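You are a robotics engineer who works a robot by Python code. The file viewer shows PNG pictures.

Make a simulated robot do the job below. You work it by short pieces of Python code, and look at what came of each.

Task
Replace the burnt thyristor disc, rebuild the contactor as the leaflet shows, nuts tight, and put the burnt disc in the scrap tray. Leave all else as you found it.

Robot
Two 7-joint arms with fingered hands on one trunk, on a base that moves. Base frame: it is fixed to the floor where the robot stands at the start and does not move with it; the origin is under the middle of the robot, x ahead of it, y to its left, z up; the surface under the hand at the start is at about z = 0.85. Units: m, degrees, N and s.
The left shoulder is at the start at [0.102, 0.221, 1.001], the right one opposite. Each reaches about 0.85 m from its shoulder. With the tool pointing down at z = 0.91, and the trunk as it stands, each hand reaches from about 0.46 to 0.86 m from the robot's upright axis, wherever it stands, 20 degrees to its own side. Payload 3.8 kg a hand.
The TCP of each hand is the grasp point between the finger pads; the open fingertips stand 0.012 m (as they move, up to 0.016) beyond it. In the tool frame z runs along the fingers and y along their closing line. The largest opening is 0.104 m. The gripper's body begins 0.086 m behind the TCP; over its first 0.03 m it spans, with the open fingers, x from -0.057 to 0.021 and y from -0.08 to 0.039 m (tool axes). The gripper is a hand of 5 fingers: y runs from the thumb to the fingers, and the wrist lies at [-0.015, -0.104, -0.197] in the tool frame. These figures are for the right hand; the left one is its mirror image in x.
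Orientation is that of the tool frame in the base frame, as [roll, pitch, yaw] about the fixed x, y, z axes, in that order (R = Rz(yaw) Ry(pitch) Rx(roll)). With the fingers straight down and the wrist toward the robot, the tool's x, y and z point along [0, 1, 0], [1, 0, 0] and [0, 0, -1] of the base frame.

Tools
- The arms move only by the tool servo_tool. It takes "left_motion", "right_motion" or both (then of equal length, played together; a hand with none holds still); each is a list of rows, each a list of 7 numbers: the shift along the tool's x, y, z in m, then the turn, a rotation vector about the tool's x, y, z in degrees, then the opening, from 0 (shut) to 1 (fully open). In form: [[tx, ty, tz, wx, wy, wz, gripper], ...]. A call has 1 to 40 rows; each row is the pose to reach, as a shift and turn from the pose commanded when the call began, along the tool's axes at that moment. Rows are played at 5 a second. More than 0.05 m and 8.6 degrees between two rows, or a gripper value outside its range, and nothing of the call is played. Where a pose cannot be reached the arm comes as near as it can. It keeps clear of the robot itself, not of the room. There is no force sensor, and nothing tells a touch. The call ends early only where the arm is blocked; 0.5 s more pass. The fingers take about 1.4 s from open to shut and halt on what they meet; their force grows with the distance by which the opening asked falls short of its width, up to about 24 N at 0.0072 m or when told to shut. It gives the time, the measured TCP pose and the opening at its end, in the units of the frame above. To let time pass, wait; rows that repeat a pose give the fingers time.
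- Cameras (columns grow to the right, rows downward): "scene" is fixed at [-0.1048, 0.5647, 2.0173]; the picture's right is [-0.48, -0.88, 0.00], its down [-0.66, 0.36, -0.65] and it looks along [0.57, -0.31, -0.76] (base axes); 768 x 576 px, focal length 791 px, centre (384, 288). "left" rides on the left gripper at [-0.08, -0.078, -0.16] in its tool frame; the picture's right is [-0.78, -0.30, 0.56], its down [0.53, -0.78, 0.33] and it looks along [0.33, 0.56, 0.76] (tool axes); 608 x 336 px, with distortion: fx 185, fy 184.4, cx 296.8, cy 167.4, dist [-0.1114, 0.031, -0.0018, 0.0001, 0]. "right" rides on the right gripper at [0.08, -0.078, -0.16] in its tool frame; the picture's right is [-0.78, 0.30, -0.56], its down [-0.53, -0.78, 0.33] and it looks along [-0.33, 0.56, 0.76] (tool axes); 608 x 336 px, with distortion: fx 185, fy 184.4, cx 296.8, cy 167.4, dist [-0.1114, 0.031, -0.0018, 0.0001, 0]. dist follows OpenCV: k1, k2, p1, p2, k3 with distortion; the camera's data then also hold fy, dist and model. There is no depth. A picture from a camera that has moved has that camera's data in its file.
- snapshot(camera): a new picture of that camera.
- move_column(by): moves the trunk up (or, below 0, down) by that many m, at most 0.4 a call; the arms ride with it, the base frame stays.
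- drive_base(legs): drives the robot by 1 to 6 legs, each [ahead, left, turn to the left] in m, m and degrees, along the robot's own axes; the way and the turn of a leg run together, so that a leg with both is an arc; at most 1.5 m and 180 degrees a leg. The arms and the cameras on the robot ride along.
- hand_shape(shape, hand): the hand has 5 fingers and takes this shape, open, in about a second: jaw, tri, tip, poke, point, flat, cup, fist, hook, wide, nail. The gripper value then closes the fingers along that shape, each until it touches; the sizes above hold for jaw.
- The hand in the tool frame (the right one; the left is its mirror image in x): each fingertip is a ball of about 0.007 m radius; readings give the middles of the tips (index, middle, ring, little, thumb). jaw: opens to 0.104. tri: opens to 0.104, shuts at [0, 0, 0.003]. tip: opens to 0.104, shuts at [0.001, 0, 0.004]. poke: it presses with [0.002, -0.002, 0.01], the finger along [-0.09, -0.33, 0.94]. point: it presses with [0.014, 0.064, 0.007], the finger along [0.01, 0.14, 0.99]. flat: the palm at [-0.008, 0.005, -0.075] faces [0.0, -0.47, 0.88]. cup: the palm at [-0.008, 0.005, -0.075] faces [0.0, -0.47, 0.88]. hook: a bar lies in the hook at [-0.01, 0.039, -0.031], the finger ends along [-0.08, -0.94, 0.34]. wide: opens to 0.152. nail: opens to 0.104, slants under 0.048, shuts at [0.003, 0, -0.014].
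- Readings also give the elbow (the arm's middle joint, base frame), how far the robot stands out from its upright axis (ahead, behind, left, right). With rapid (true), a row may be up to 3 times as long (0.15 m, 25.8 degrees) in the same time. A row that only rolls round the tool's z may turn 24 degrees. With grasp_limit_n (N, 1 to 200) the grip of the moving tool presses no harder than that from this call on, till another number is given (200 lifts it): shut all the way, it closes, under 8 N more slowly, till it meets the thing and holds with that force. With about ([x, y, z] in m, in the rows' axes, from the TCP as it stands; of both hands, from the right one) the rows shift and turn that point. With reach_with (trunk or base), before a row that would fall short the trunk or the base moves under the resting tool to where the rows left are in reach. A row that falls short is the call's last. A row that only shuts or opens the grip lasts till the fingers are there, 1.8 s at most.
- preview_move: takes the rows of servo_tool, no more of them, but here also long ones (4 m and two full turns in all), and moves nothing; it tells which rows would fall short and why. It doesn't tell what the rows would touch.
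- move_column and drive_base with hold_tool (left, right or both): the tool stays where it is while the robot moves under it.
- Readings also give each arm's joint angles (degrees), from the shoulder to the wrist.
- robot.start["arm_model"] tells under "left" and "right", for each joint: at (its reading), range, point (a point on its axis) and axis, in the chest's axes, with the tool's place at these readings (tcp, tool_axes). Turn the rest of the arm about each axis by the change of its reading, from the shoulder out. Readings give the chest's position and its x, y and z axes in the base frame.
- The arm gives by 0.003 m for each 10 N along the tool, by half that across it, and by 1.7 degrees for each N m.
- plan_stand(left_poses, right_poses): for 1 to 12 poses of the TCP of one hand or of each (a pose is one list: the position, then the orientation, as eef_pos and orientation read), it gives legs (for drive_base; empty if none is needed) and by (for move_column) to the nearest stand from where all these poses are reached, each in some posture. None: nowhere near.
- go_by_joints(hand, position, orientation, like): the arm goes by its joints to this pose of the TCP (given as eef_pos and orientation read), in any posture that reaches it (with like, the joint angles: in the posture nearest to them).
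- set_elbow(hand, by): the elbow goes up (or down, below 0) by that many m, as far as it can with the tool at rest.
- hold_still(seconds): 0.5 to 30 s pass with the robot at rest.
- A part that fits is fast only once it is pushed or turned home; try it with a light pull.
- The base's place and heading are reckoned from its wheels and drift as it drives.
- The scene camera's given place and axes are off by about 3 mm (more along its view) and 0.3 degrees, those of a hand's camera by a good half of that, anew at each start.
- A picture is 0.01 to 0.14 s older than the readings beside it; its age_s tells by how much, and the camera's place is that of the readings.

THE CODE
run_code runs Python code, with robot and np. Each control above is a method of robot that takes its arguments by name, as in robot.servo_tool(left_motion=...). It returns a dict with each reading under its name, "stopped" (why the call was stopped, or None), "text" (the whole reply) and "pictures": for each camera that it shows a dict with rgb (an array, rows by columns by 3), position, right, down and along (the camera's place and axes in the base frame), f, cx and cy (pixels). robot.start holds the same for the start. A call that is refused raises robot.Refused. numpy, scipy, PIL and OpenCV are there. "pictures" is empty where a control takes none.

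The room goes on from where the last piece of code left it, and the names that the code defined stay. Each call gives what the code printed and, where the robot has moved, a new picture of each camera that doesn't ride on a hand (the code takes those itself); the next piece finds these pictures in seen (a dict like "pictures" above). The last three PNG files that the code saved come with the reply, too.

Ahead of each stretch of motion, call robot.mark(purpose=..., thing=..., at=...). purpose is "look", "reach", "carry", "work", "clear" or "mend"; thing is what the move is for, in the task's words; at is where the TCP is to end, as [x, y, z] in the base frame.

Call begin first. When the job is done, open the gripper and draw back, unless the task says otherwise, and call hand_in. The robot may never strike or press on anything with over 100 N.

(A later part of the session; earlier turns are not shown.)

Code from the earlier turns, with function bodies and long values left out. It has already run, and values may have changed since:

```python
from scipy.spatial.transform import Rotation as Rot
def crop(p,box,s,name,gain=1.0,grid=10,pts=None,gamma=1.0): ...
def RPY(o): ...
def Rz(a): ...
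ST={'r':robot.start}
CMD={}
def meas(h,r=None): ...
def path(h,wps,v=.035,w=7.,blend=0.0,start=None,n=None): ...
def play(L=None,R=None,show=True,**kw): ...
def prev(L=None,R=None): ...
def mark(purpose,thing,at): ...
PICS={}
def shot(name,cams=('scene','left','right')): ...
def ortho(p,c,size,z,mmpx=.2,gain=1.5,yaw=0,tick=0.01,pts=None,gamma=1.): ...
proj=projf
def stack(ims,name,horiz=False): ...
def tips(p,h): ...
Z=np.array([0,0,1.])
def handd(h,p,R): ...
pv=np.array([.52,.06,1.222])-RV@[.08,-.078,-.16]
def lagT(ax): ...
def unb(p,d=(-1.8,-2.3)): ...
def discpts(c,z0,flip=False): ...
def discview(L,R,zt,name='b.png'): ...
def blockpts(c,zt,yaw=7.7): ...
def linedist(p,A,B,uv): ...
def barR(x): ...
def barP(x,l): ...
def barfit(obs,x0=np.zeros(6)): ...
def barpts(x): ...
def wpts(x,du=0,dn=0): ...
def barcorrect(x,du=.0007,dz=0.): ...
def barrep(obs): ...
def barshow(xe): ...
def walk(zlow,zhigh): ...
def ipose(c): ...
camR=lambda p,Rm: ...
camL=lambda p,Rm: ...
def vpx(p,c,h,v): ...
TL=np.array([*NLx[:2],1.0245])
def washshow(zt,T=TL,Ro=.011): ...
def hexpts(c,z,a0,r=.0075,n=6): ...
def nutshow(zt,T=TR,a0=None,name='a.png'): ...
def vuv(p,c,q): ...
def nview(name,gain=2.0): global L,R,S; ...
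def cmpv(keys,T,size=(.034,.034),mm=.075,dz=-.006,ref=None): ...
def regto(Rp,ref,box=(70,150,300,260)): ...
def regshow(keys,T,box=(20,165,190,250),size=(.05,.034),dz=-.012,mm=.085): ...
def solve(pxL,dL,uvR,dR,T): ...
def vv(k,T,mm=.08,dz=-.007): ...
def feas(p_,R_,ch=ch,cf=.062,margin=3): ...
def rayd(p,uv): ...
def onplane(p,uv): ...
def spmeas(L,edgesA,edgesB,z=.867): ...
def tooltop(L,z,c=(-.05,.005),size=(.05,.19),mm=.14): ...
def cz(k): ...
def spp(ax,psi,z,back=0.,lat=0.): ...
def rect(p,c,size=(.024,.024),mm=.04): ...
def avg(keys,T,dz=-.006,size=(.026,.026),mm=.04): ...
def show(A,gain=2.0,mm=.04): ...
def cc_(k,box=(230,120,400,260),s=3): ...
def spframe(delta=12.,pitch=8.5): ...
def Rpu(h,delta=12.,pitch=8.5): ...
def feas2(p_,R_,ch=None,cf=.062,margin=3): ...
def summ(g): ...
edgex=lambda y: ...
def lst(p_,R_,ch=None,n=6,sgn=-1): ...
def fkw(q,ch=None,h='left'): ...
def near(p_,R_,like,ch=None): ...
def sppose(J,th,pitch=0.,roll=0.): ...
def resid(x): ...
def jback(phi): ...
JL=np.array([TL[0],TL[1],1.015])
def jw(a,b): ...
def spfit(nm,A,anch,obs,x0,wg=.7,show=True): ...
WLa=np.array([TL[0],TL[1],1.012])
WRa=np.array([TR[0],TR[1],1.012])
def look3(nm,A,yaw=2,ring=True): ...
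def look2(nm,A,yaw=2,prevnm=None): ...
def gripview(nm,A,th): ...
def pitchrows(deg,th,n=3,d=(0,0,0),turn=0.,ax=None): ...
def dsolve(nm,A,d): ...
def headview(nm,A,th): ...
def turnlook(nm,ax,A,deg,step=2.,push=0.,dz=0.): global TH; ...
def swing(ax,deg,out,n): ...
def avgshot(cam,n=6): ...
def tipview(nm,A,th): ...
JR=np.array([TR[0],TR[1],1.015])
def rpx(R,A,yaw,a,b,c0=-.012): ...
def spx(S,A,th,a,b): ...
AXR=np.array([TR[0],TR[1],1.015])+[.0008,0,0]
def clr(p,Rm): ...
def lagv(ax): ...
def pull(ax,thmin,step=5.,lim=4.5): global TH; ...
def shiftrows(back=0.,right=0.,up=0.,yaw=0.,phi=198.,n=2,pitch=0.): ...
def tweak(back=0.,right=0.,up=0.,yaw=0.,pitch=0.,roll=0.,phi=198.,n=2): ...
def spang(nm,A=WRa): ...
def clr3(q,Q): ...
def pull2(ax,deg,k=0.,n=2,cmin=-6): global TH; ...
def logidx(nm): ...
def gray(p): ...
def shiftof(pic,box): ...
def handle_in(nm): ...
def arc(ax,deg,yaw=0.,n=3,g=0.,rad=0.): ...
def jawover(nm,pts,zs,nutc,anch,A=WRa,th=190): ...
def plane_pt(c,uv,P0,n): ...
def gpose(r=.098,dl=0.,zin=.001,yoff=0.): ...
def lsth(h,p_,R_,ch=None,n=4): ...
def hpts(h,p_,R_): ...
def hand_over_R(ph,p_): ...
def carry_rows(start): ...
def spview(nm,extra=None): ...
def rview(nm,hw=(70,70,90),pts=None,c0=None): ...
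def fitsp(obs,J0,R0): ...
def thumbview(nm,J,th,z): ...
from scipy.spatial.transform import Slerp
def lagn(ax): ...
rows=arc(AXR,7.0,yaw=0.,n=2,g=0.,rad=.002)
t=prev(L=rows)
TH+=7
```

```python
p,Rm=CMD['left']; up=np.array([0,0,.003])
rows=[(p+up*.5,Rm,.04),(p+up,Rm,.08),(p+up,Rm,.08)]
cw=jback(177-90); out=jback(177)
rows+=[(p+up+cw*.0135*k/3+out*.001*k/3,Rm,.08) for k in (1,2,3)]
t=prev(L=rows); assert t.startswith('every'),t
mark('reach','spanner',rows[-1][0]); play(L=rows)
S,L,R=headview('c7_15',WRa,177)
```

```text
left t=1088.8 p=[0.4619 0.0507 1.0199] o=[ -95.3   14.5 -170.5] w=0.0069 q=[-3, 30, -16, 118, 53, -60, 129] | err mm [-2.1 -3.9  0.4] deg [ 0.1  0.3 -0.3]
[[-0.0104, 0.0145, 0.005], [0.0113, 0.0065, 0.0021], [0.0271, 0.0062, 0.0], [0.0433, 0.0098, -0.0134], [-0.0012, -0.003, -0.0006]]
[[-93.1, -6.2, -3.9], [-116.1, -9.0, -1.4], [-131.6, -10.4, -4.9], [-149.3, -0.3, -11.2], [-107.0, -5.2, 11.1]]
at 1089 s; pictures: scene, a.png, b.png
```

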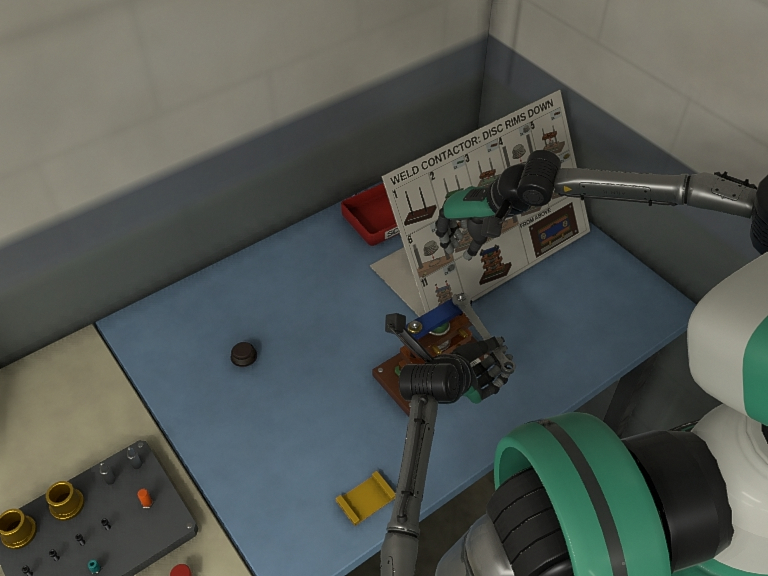

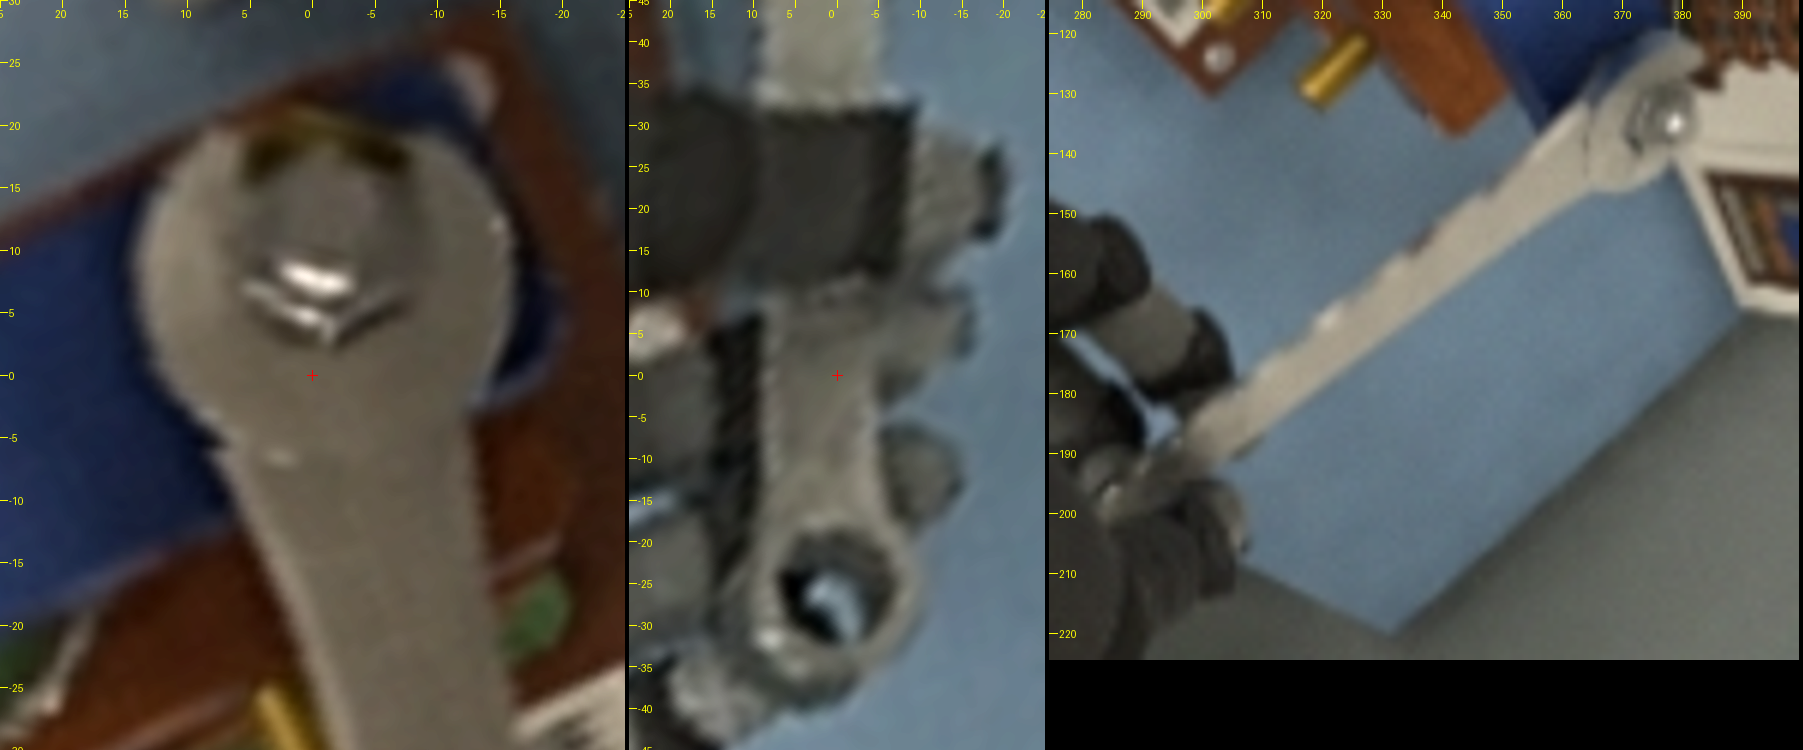

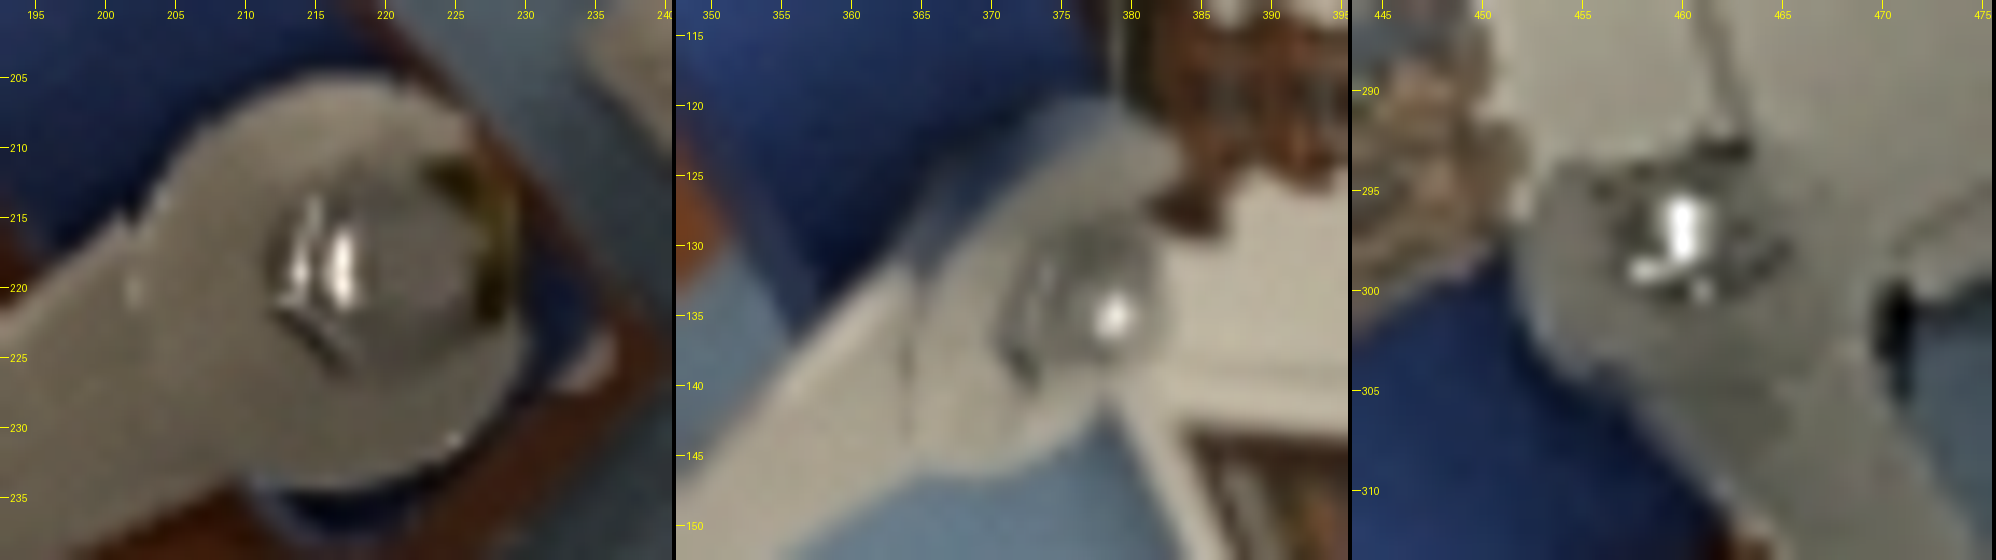

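```python
p,Rm=CMD['left']; up=np.array([0,0,.0005])
rows=[(p+up,Rm,.12),(p+up+cw*.0025,Rm,.12),(p+up+cw*.005+out*.001,Rm,.12)]
t=prev(L=rows); assert t.startswith('every'),t
mark('reach','spanner',rows[-1][0]); play(L=rows)
S,L,R=headview('c7_16',WRa,177)
```

```text
left t=1090.0 p=[0.4617 0.0598 1.0216] o=[ -95.4   14.8 -170.5] w=0.0128 q=[-4, 31, -15, 119, 54, -60, 128] | err mm [-1.6  0.2  1.6] deg [ 0.2 -0.  -0.2]
[[-0.0051, 0.0139, 0.0038], [0.0108, 0.0132, 0.0045], [0.027, 0.0144, -0.001], [0.043, 0.0155, -0.0131], [0.0003, -0.0143, 0.0029]]
[[-99.1, 2.9, -2.8], [-114.1, -1.2, -6.3], [-130.5, 0.9, -11.1], [-148.2, 9.4, -15.1], [-110.9, -1.5, 23.0]]
at 1090 s; pictures: scene, a.png, b.png
```

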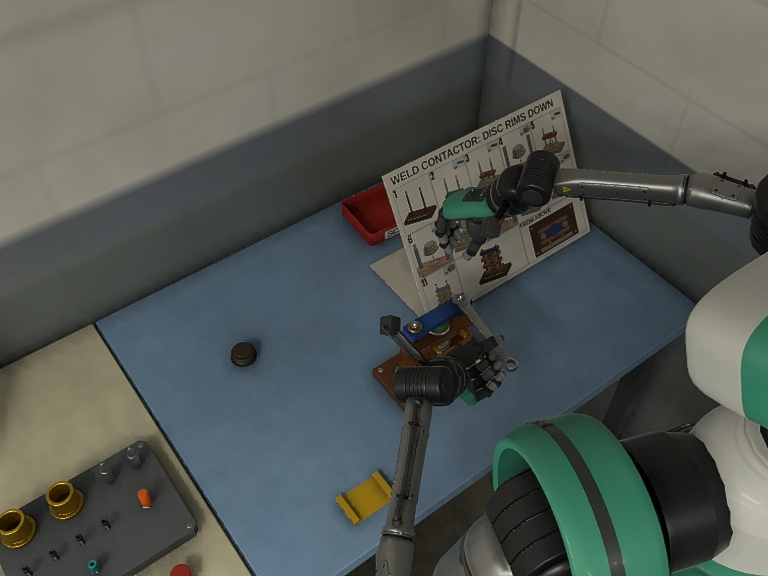

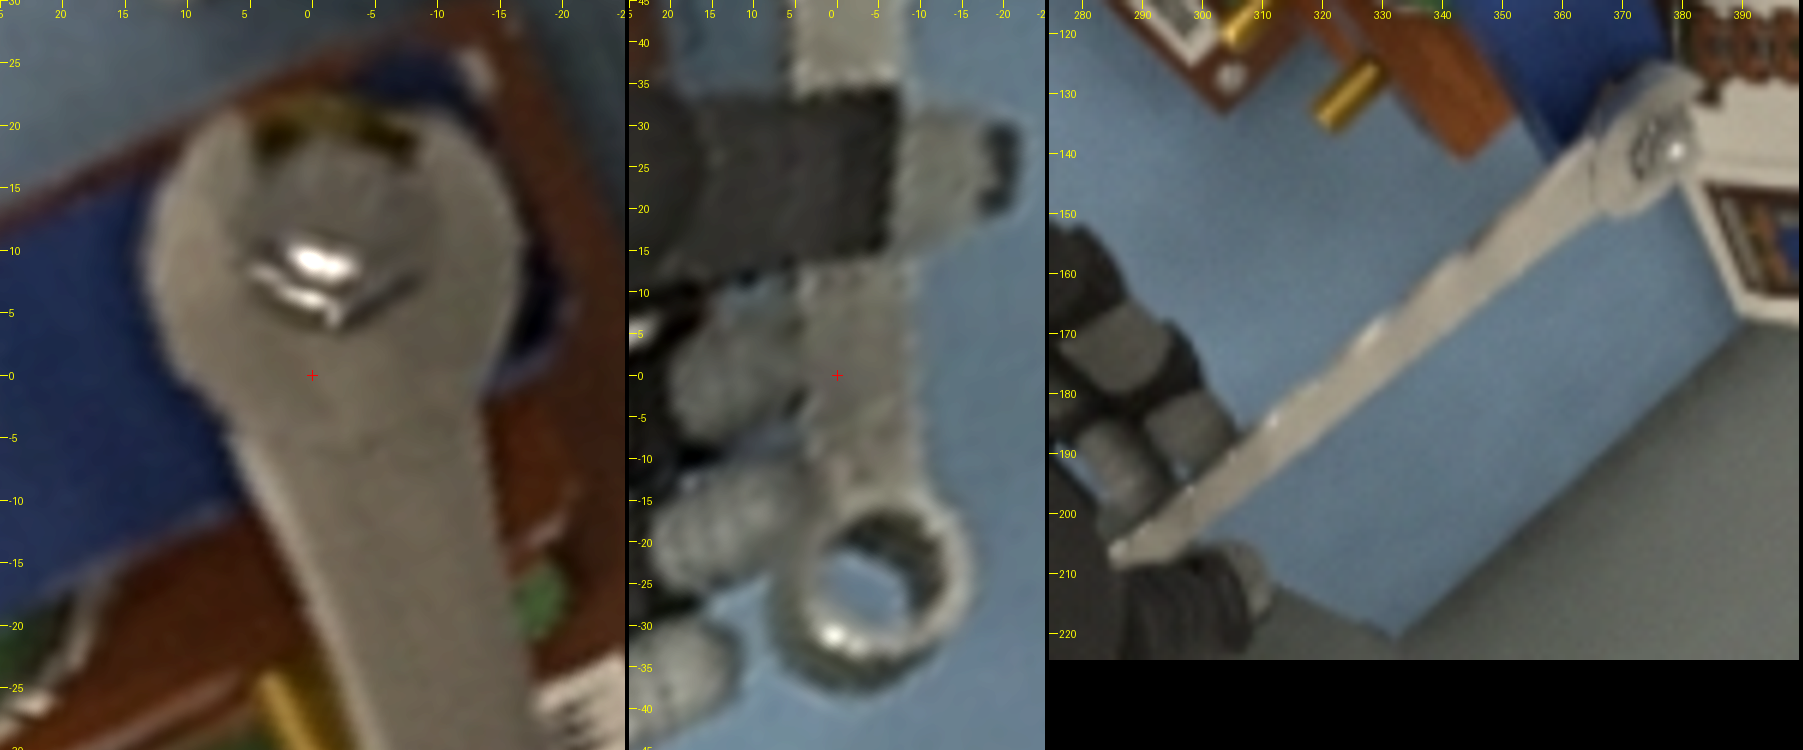

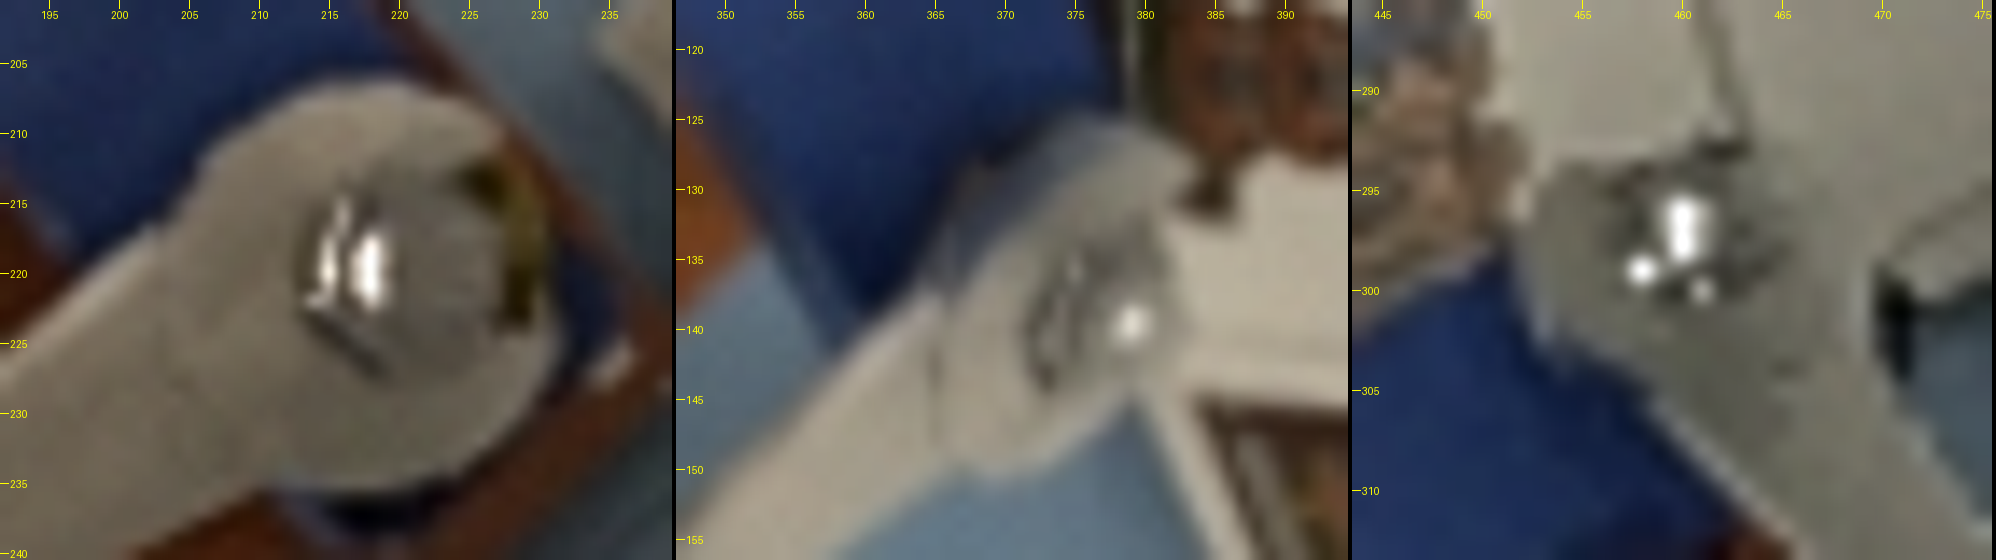

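```python
p,Rm=CMD['left']; dn=np.array([0,0,-.003]); q=p+dn-cw*.0005
rows=[(p+dn*.5,Rm,.06),(q,Rm,0.)]+[(q,Rm,0.)]*4
mark('reach','spanner',q); play(L=rows,grasp_limit_n=200,show=False)
rows=arc(AXR,3.0,yaw=3.0,n=2)
mark('clear','right nut',rows[-1][0]); play(L=rows)
S,L,R=headview('c7_17',WRa,180); print(lagT(AXR))
```

```text
left t=1092.0 p=[0.4618 0.0532 1.0169] o=[ -95.5   14.8 -167.3] w=0.0054 q=[-5, 29, -16, 119, 49, -59, 132] | err mm [-1.2 -0.3 -0.1] deg [ 0.3  0.  -0. ]
[[-0.0009, 0.0097, 0.0035], [0.0106, 0.0077, 0.0015], [0.0274, 0.0052, -0.0006], [0.0427, 0.0058, -0.013], [-0.0013, -0.0043, 0.0008]]
[[-103.7, 0.8, -4.5], [-115.5, -0.0, -5.4], [-132.4, -1.9, -7.0], [-149.7, 6.9, -10.4], [-107.1, 1.4, 9.3]]
lag tang 0.3 rad 1.1 z -0.1
at 1092 s; pictures: scene, a.png, b.png
```

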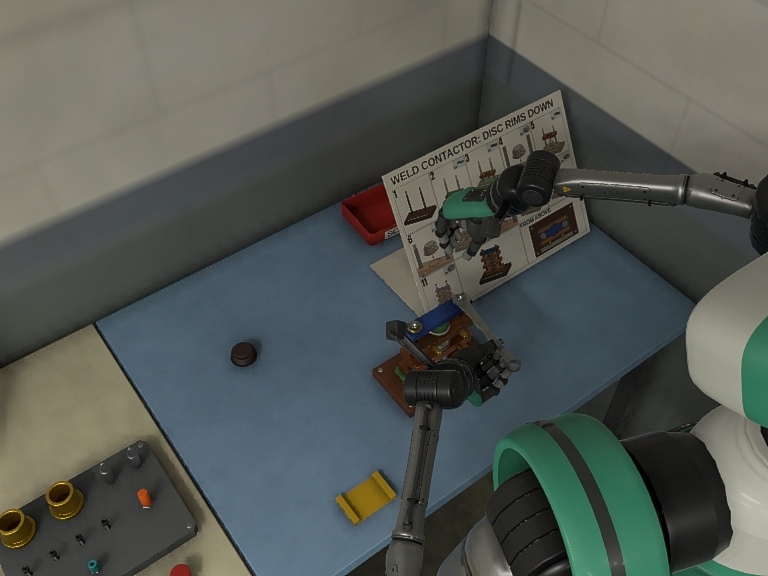

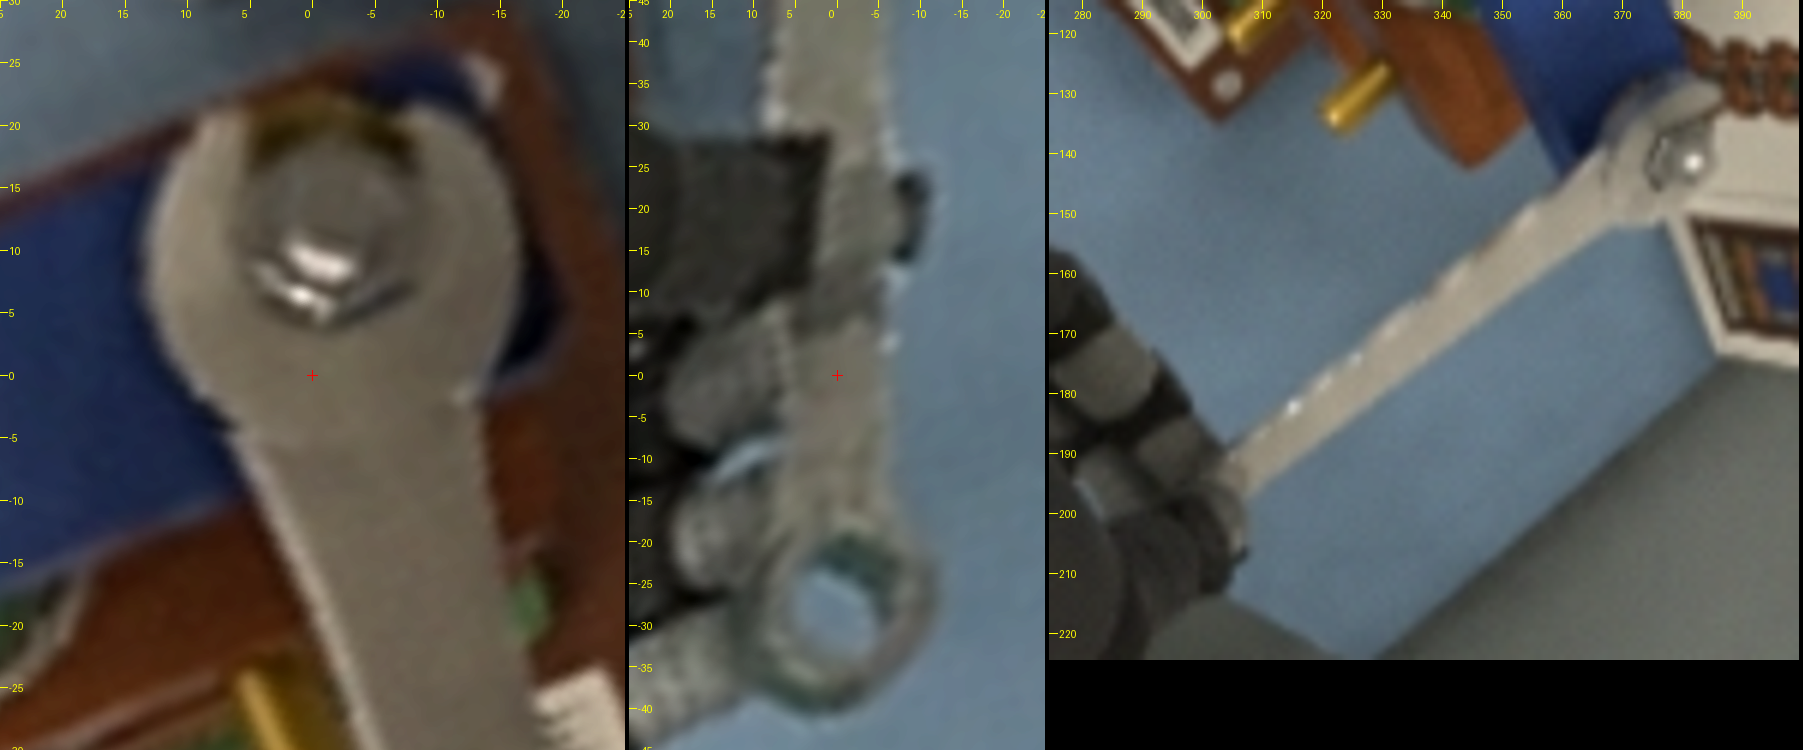

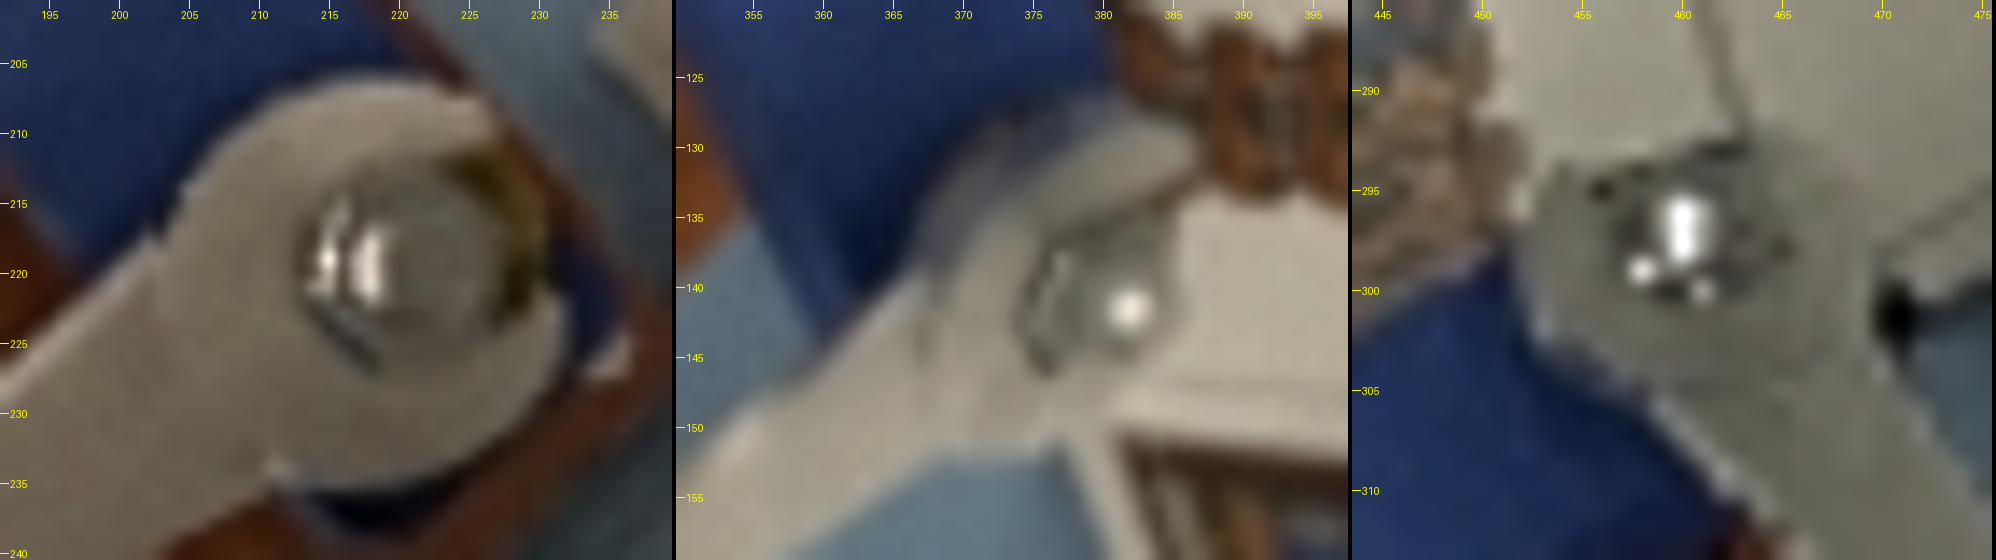

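```python
rows=tweak(back=.010,up=.001,pitch=-1.0,phi=165.5,n=3)
t=prev(L=rows); assert t.startswith('every'),t
mark('clear','right nut',rows[-1][0]); play(L=rows)
S,L,R=tipview('c7_18',WRa,180)
```

```text
left t=1093.1 p=[0.4529 0.0571 1.0183] o=[ -94.9   15.4 -166.9] w=0.0042 q=[-7, 30, -15, 122, 48, -58, 132] | err mm [-0.4  1.1  0.3] deg [-0.1  0.3  0.2]
[[-0.0009, 0.0097, 0.0035], [0.011, 0.007, 0.0031], [0.0274, 0.0052, -0.0006], [0.0427, 0.0058, -0.013], [-0.0013, -0.0043, 0.0008]]
at 1093 s; pictures: scene, a.png
```

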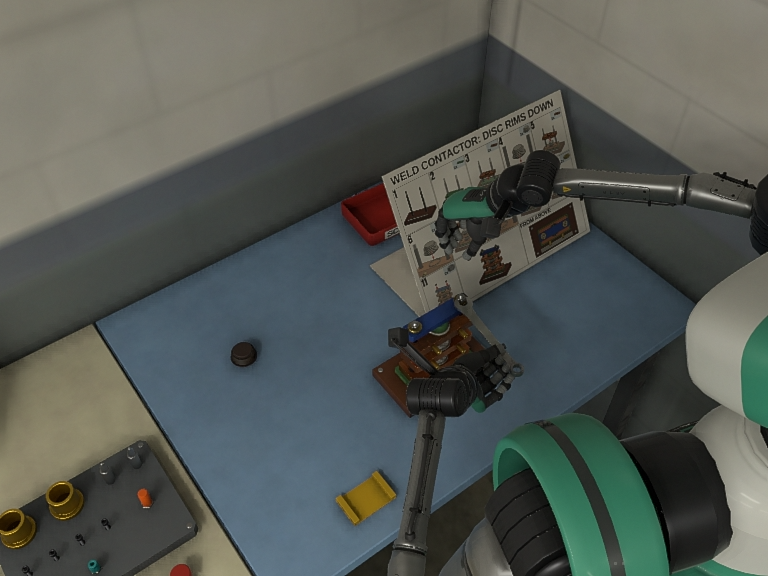

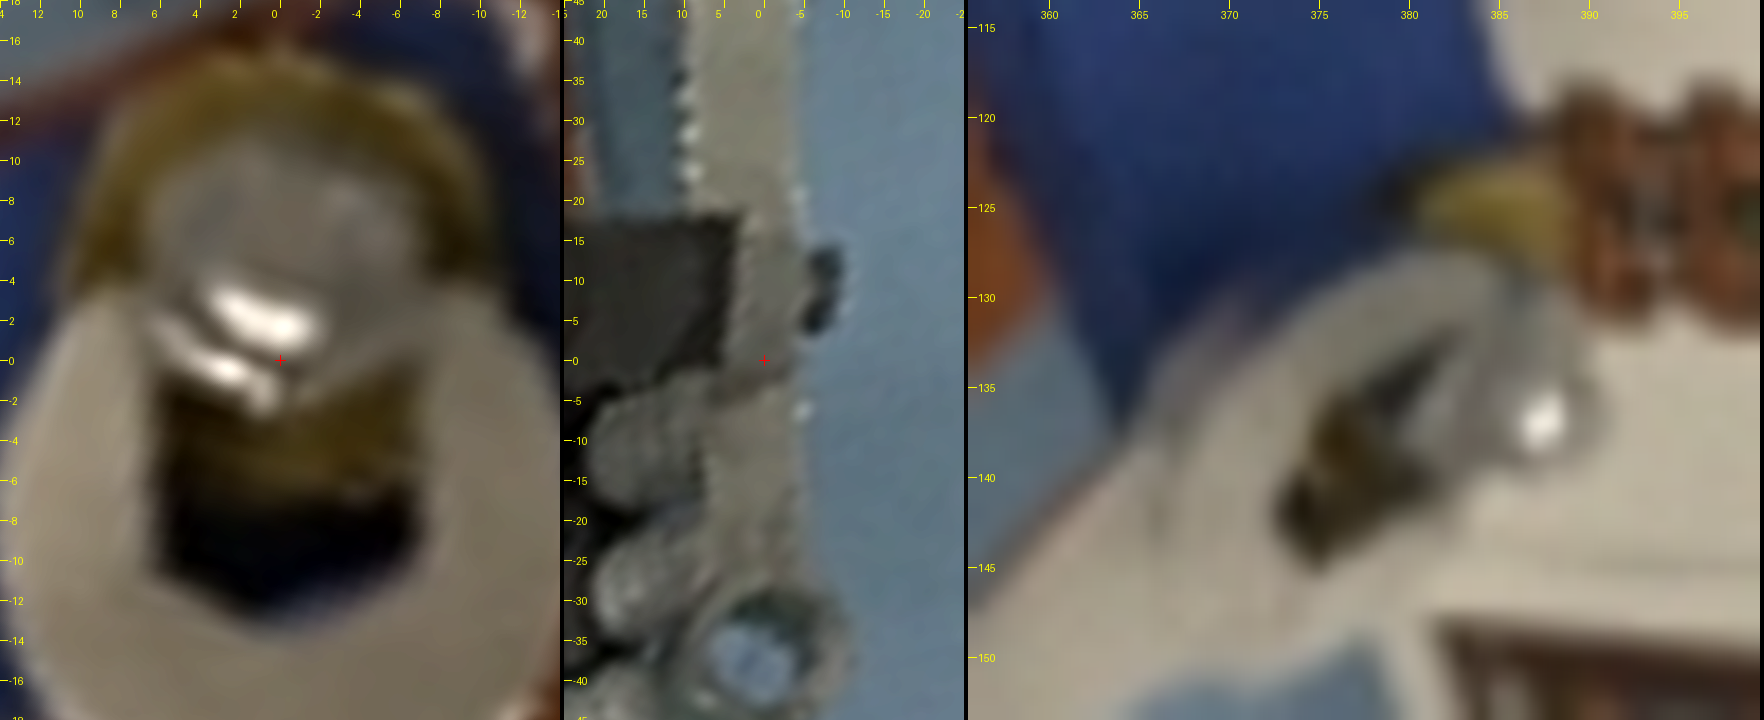

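```python
r17=PICS['c7_17','l']['state']; p17,R17=np.array(r17['left_eef_pos']),RPY(r17['left_orientation'])
JIN3=R17.T@(JR-p17); RIN3=R17.T@Rz(0.)
print(JIN3)
p,Rm=CMD['left']
w1=(p+.013*jback(165.5)+[0,0,.003],Rm,0.,.006)
Jt=JL+0.021*jback(170); Jt[2]=1.019
pt,Rt=sppose(Jt,185,pitch=0.7)
print(pt,Rot.from_matrix(Rt).as_euler('xyz',degrees=True),clr(pt,Rt))
mid=((w1[0]+pt)/2+[-.004,0,.003],Slerp([0,1],Rot.from_matrix([Rm,Rt]))(.5).as_matrix(),0.)
rowsL=path('left',[w1,mid,(pt,Rt,0.)],v=.018,w=6,blend=.5)
t=prev(L=rowsL); print(t[:60],len(rowsL))
for p_,R_,g_ in rowsL: 
    Jx=p_+R_@JIN3; print(Jx.round(4),clr(p_,R_), np.linalg.norm((Jx-JR)[:2]).round(4), np.linalg.norm((Jx-JL)[:2]).round(4))
for th in (185,170,150,130):
    print(th,clr(*sppose(JL,th)))
```

```text
[-0.1005  0.0259  0.0287]
[0.4283 0.1429 1.0196] [ -95.3403   15.4828 -162.2583] (80, 0)
every row is in reach
left fingertips at the last pose, as n 8
[0.5581 0.0542 1.0187] (53, 13) 0.0119 0.0919
[0.5524 0.0556 1.0201] (58, 13) 0.0177 0.0905
[0.5473 0.0626 1.0212] (63, 13) 0.0251 0.084
[0.543  0.0811 1.0221] (67, 13) 0.0403 0.0664
[0.539  0.1004 1.0227] (74, 12) 0.0583 0.0489
[0.5373 0.1201 1.0216] (77, 0) 0.0765 0.0323
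[0.5362 0.1399 1.0199] (78, 0) 0.0952 0.0211
[0.5357 0.1497 1.019 ] (80, 0) 0.1047 0.021
185 (60, 0)
170 (64, 12)
150 (63, 0)
130 (67, 0)
at 1093 s; pictures: scene
```

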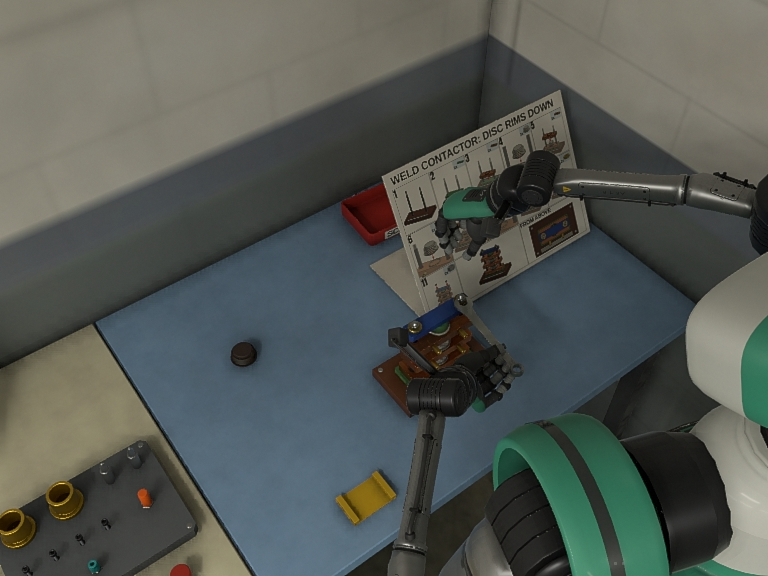

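```python
last=None
for k,v in PICS.items():
    if k[1]=='r' and 'state' in v and k[0].startswith('c6'):
        s=v['state']; cur=(tuple(np.round(s['right_eef_pos'],2)),tuple(np.round(s['right_orientation'],-1)))
        if cur!=last: print(k[0],s['right_eef_pos'],s['right_orientation'],np.round(s['right_joint angles']),'L',s['left_eef_pos'])
        last=cur
pr,Rr=CMD['right']
pv2=np.array(pv)+(JL-JR)*0.8
rowsR=path('right',[(pv2,Rr,.15)],v=.018)
print(pv2,prev(R=rowsR)[:80],handd('right',pv2,Rr))
```

```text
c6_0 [0.6274, 0.0229, 1.0694] [180.0, 0.1, 117.6] [  74.    9.  -76.   61. -118.   56. -168.] L [0.4678, -0.0174, 1.0167]
c6_21 [0.6241, 0.0252, 1.0711] [179.9, 0.2, 117.6] [  74.    9.  -76.   61. -118.   56. -168.] L [0.483, 0.1166, 1.0164]
c6_25 [0.6266, 0.0265, 1.0693] [-179.9, 0.2, 117.6] [  74.    9.  -76.   61. -117.   56. -168.] L [0.4862, 0.1203, 1.016]
c6_26 [0.6261, 0.026, 1.0695] [180.0, 0.1, 117.6] [  74.    9.  -76.   61. -117.   56. -168.] L [0.4844, 0.1163, 1.0165]
c6_28 [0.6263, 0.0209, 1.0692] [179.8, -0.1, 117.8] [  74.    9.  -76.   61. -117.   56. -168.] L [0.4732, 0.1242, 1.0179]
c6_29 [0.625, 0.0237, 1.0708] [179.8, 0.0, 117.8] [  74.    9.  -76.   61. -118.   56. -168.] L [0.478, 0.1275, 1.0177]
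c6_30 [0.6257, 0.0239, 1.0708] [179.8, 0.1, 117.7] [  74.    9.  -76.   61. -118.   56. -168.] L [0.4859, 0.1419, 1.014]
c6_43 [0.4999, 0.0387, 0.9739] [177.4, -53.6, 33.1] [  88.    2. -134.  100. -164.   82.   19.] L [0.4252, 0.2086, 1.0915]
c6_44 [0.5232, 0.0495, 0.9543] [177.2, -53.6, 33.3] [  84.   -1. -134.   91. -164.   77.   18.] L [0.4253, 0.2086, 1.0913]
c6_46 [0.4858, 0.0204, 1.0017] [-170.7, -52.3, 24.3] [  91.   13. -130.  110. -164.   77.   16.] L [0.4252, 0.2083, 1.0913]
c6_47 [0.4665, 0.0111, 1.0317] [-101.6, -1.2, -3.3] [  82.   38. -107.   91.  -56.   43.  -68.] L [0.4267, 0.0807, 1.033]
[0.616  0.1023 1.062 ] every row is in reach
right fingertips at the last pose, as now bent (base frame 0.05032966760275629
at 1093 s; pictures: scene
```

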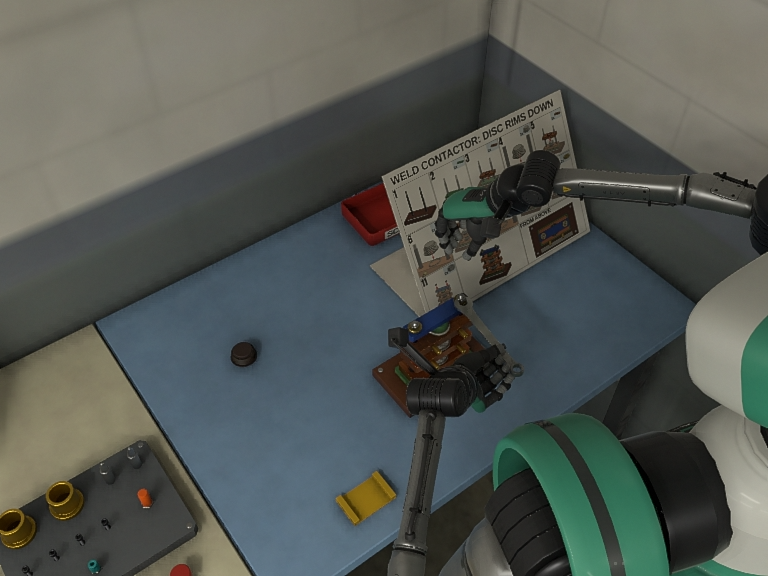

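```python
Jt=JL+0.022*jback(170); Jt[2]=1.019
pt,Rt=sppose(Jt,185,pitch=0.7)
w1=(p+.014*jback(165.5)+[0,0,.003],Rm,0.,.007)
w2=(pt+[-.005,-.02,.002],Rt,0.)
rowsL=path('left',[w1,w2,(pt,Rt,0.,.012)],v=.018,w=6,blend=.5)
pv2=np.array(pv)+(JL-JR)*0.95
rowsR=path('right',[(pv2,Rr,.15)],n=len(rowsL))
t=prev(L=rowsL,R=rowsR); assert t.startswith('every'),t
mark('carry','spanner',pt); play(L=rowsL,R=rowsR)
S,L,R=shot('c7_19')
Su=unb(S,(-.5,-.9)); Lu=unb(L); Ra=avgshot('right',4)
ims=[]
for c,h,sc in ((Su,20,15),(Lu,28,11),(Ra,36,9)):
    u=proj(c,Jt+[.008,0,0])[0].round().astype(int); print(u)
    ims.append(crop(c,(u[0]-h,u[1]-h,u[0]+h,min(u[1]+h,c['rgb'].shape[0])),sc,None,gain=1.8,grid=5))
stack(ims,'a.png',True)
a=ortho(Ra,WLa+Rz(-10)@[-.012,0,0],(.05,.04),1.018,mmpx=.06,gain=2.0,yaw=-10,tick=.002)
b=ortho(Su,Jt+Rz(5)@[-.125,0,0],(.09,.05),1.018,mmpx=.11,gain=1.8,yaw=5,tick=.005); stack([a,b],'b.png',True)
```

```text
left t=1095.4 p=[0.4268 0.1429 1.0199] o=[ -95.5   15.7 -162.4] w=0.0035 q=[-26, 38, 0, 130, 56, -52, 129] | err mm [-0.5 -0.2  0.3] deg [ 0.2 -0.2 -0.1]
right t=1095.4 p=[0.6145 0.1173 1.064 ] o=[179.9   0.1 118. ] w=0.0163 q=[89, -3, -104, 55, -100, 44, -154] | err mm [0.4 0.6 2. ] deg [-0.  -0.1  0. ]
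[416 331]
[384 133]
[207 221]
at 1095 s; pictures: scene, a.png, b.png
```

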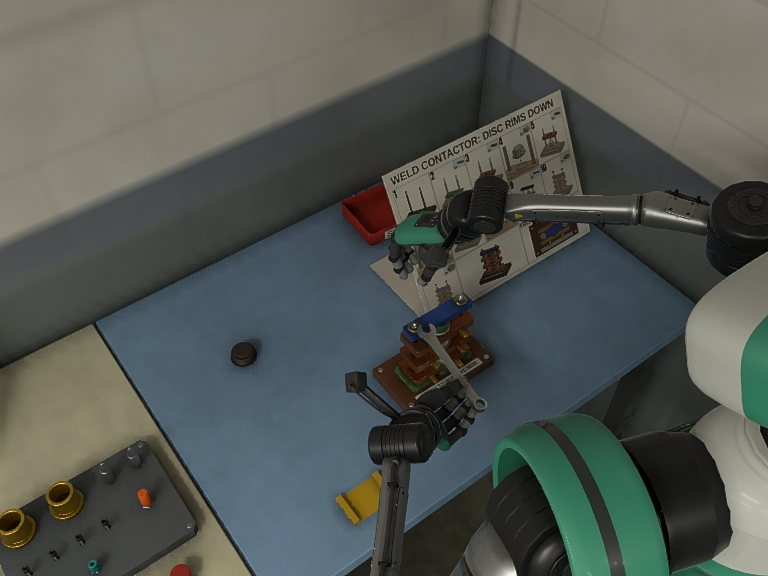

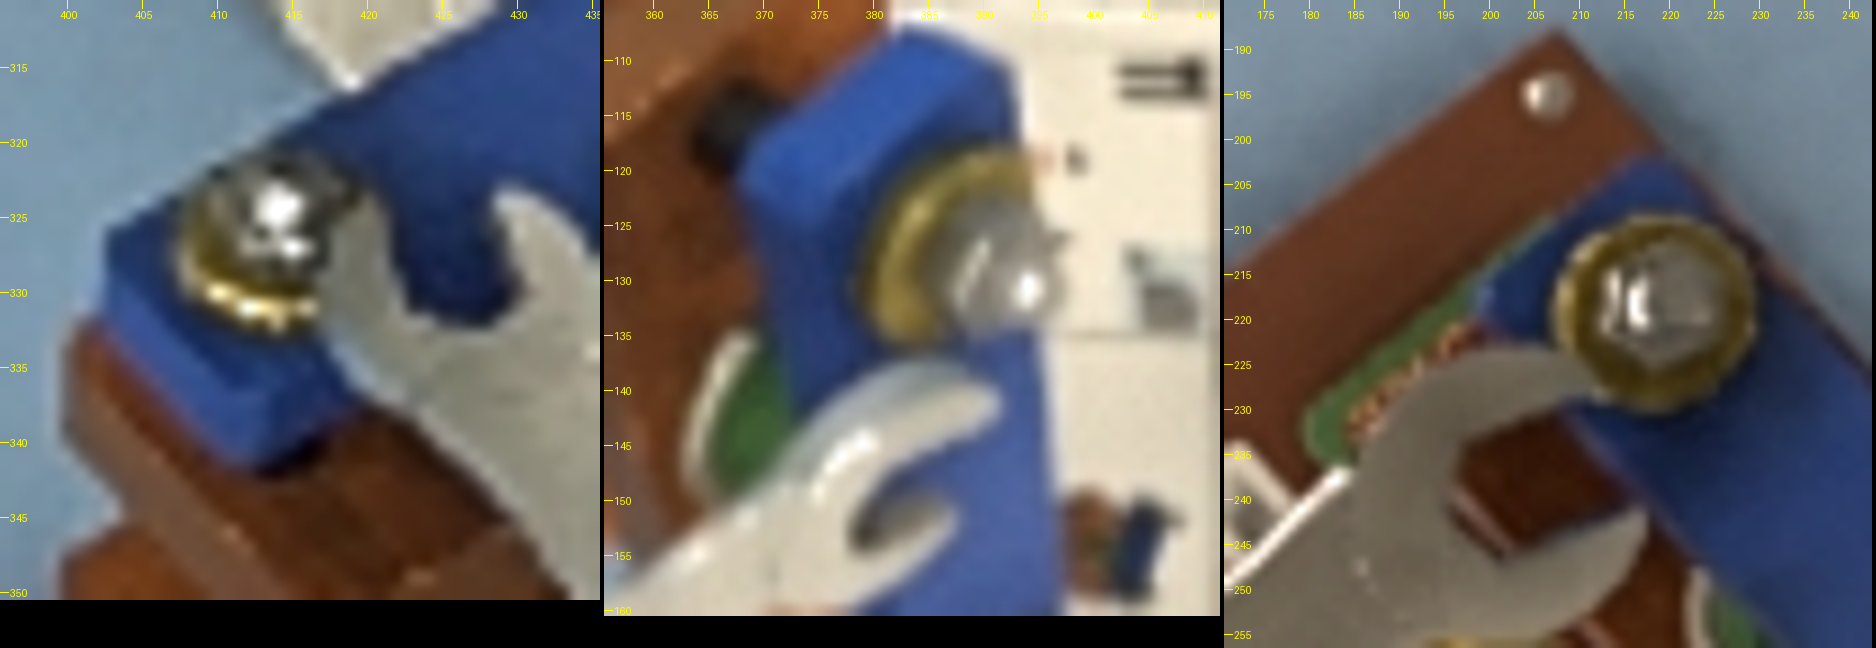

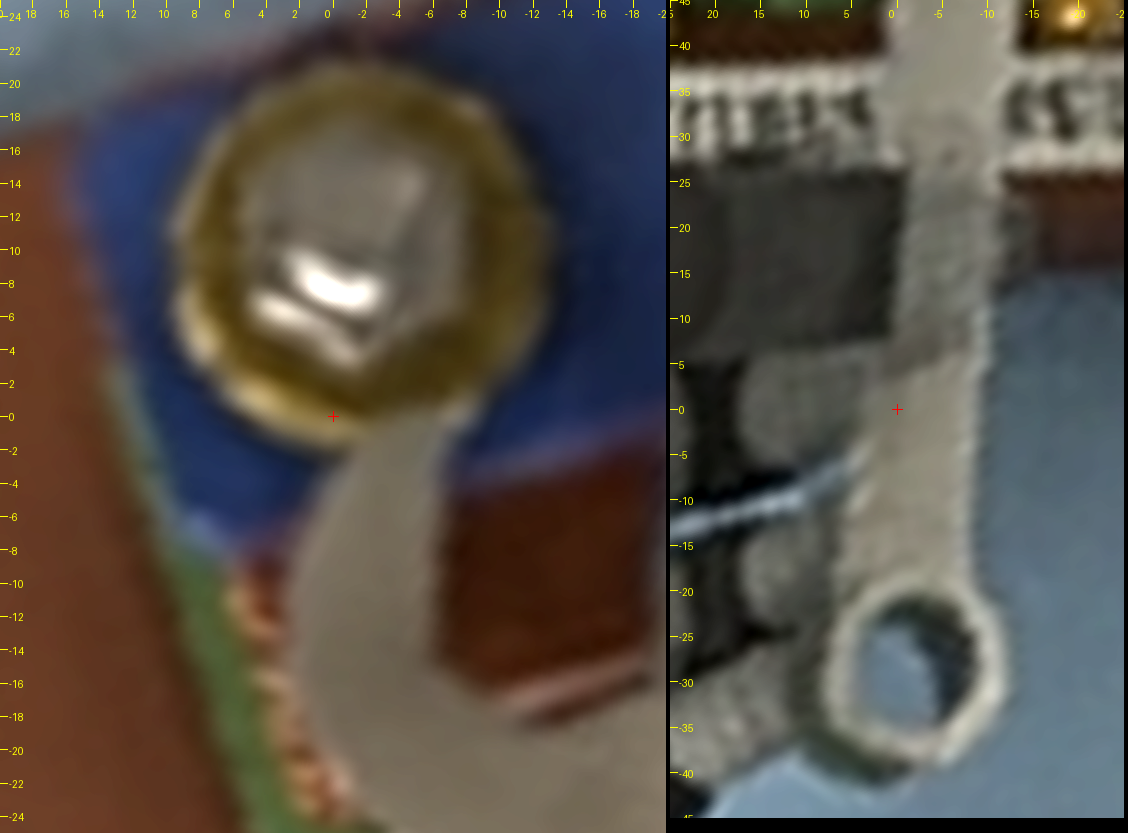

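```python
rc=Jt+Rz(5)@[-.125-.0295,-.0023,0]; rc[2]=1.018
uvr=proj(Su,rc)[0]
obs=[('lt',Su,(420.8,323.8)),('rt',Su,(428.5,323.3)),('seat',Su,(426,332)),('ring',Su,uvr),
     ('lt',Lu,(391.3,142.2)),('rt',Lu,(387.5,151.5)),('seat',Lu,(378.3,150)),
     ('lt',Ra,(212.5,228.3)),('rt',Ra,(217.5,241)),('seat',Ra,(197.3,242.5))]
Jn,Rn=fitsp(obs,Jt,Rz(5)); print(Jn,Rot.from_matrix(Rn).as_euler('xyz',degrees=True))
pl,Rl=meas('left'); print(Rl.T@(Jn-pl), ST['r']['left_fingertips'])
print(proj(Lu,TL),proj(Su,TL),proj(Ra,TL))
T=tips(L,'left'); print((((T-Jn)@Rn)*1e3).round(1).tolist())
stack([handle_in('c7_4'),handle_in('c7_17'),handle_in('c7_19')],'a.png',True)
stack([crop(PICS[n,'l'],(265,115,405,225),4,None,gain=1.6,grid=10) for n in ('c7_4','c7_18','c7_19')],'b.png',True)
```

```text
res [ 0.1  1.7  0.7  1.   2.1  1.3 -0.2  0.1  0.2  0.   0.5 -0.3 -0.3  2.   0.6 -1.2  0.4 -0.3  0.5 -1.2]
[0.5326 0.1376 1.0249] [ 5.5655 -4.9447  1.2553]
[-0.0969  0.0184  0.039 ] [[-0.0069, 0.0089, 0.004], [0.0109, 0.0067, 0.002], [0.0269, 0.0043, -0.0012], [0.0414, 0.0053, -0.0131], [0.001, -0.0069, 0.001]]
[[397.5653 130.7201]] [[414.1188 322.3794]] [[221.5957 215.9061]]
[[-96.7, 6.8, -4.4], [-114.4, 3.4, -5.1], [-130.8, 1.7, -5.2], [-147.9, 9.0, -8.3], [-107.4, 6.3, 10.0]]
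at 1095 s; pictures: a.png, b.png
```

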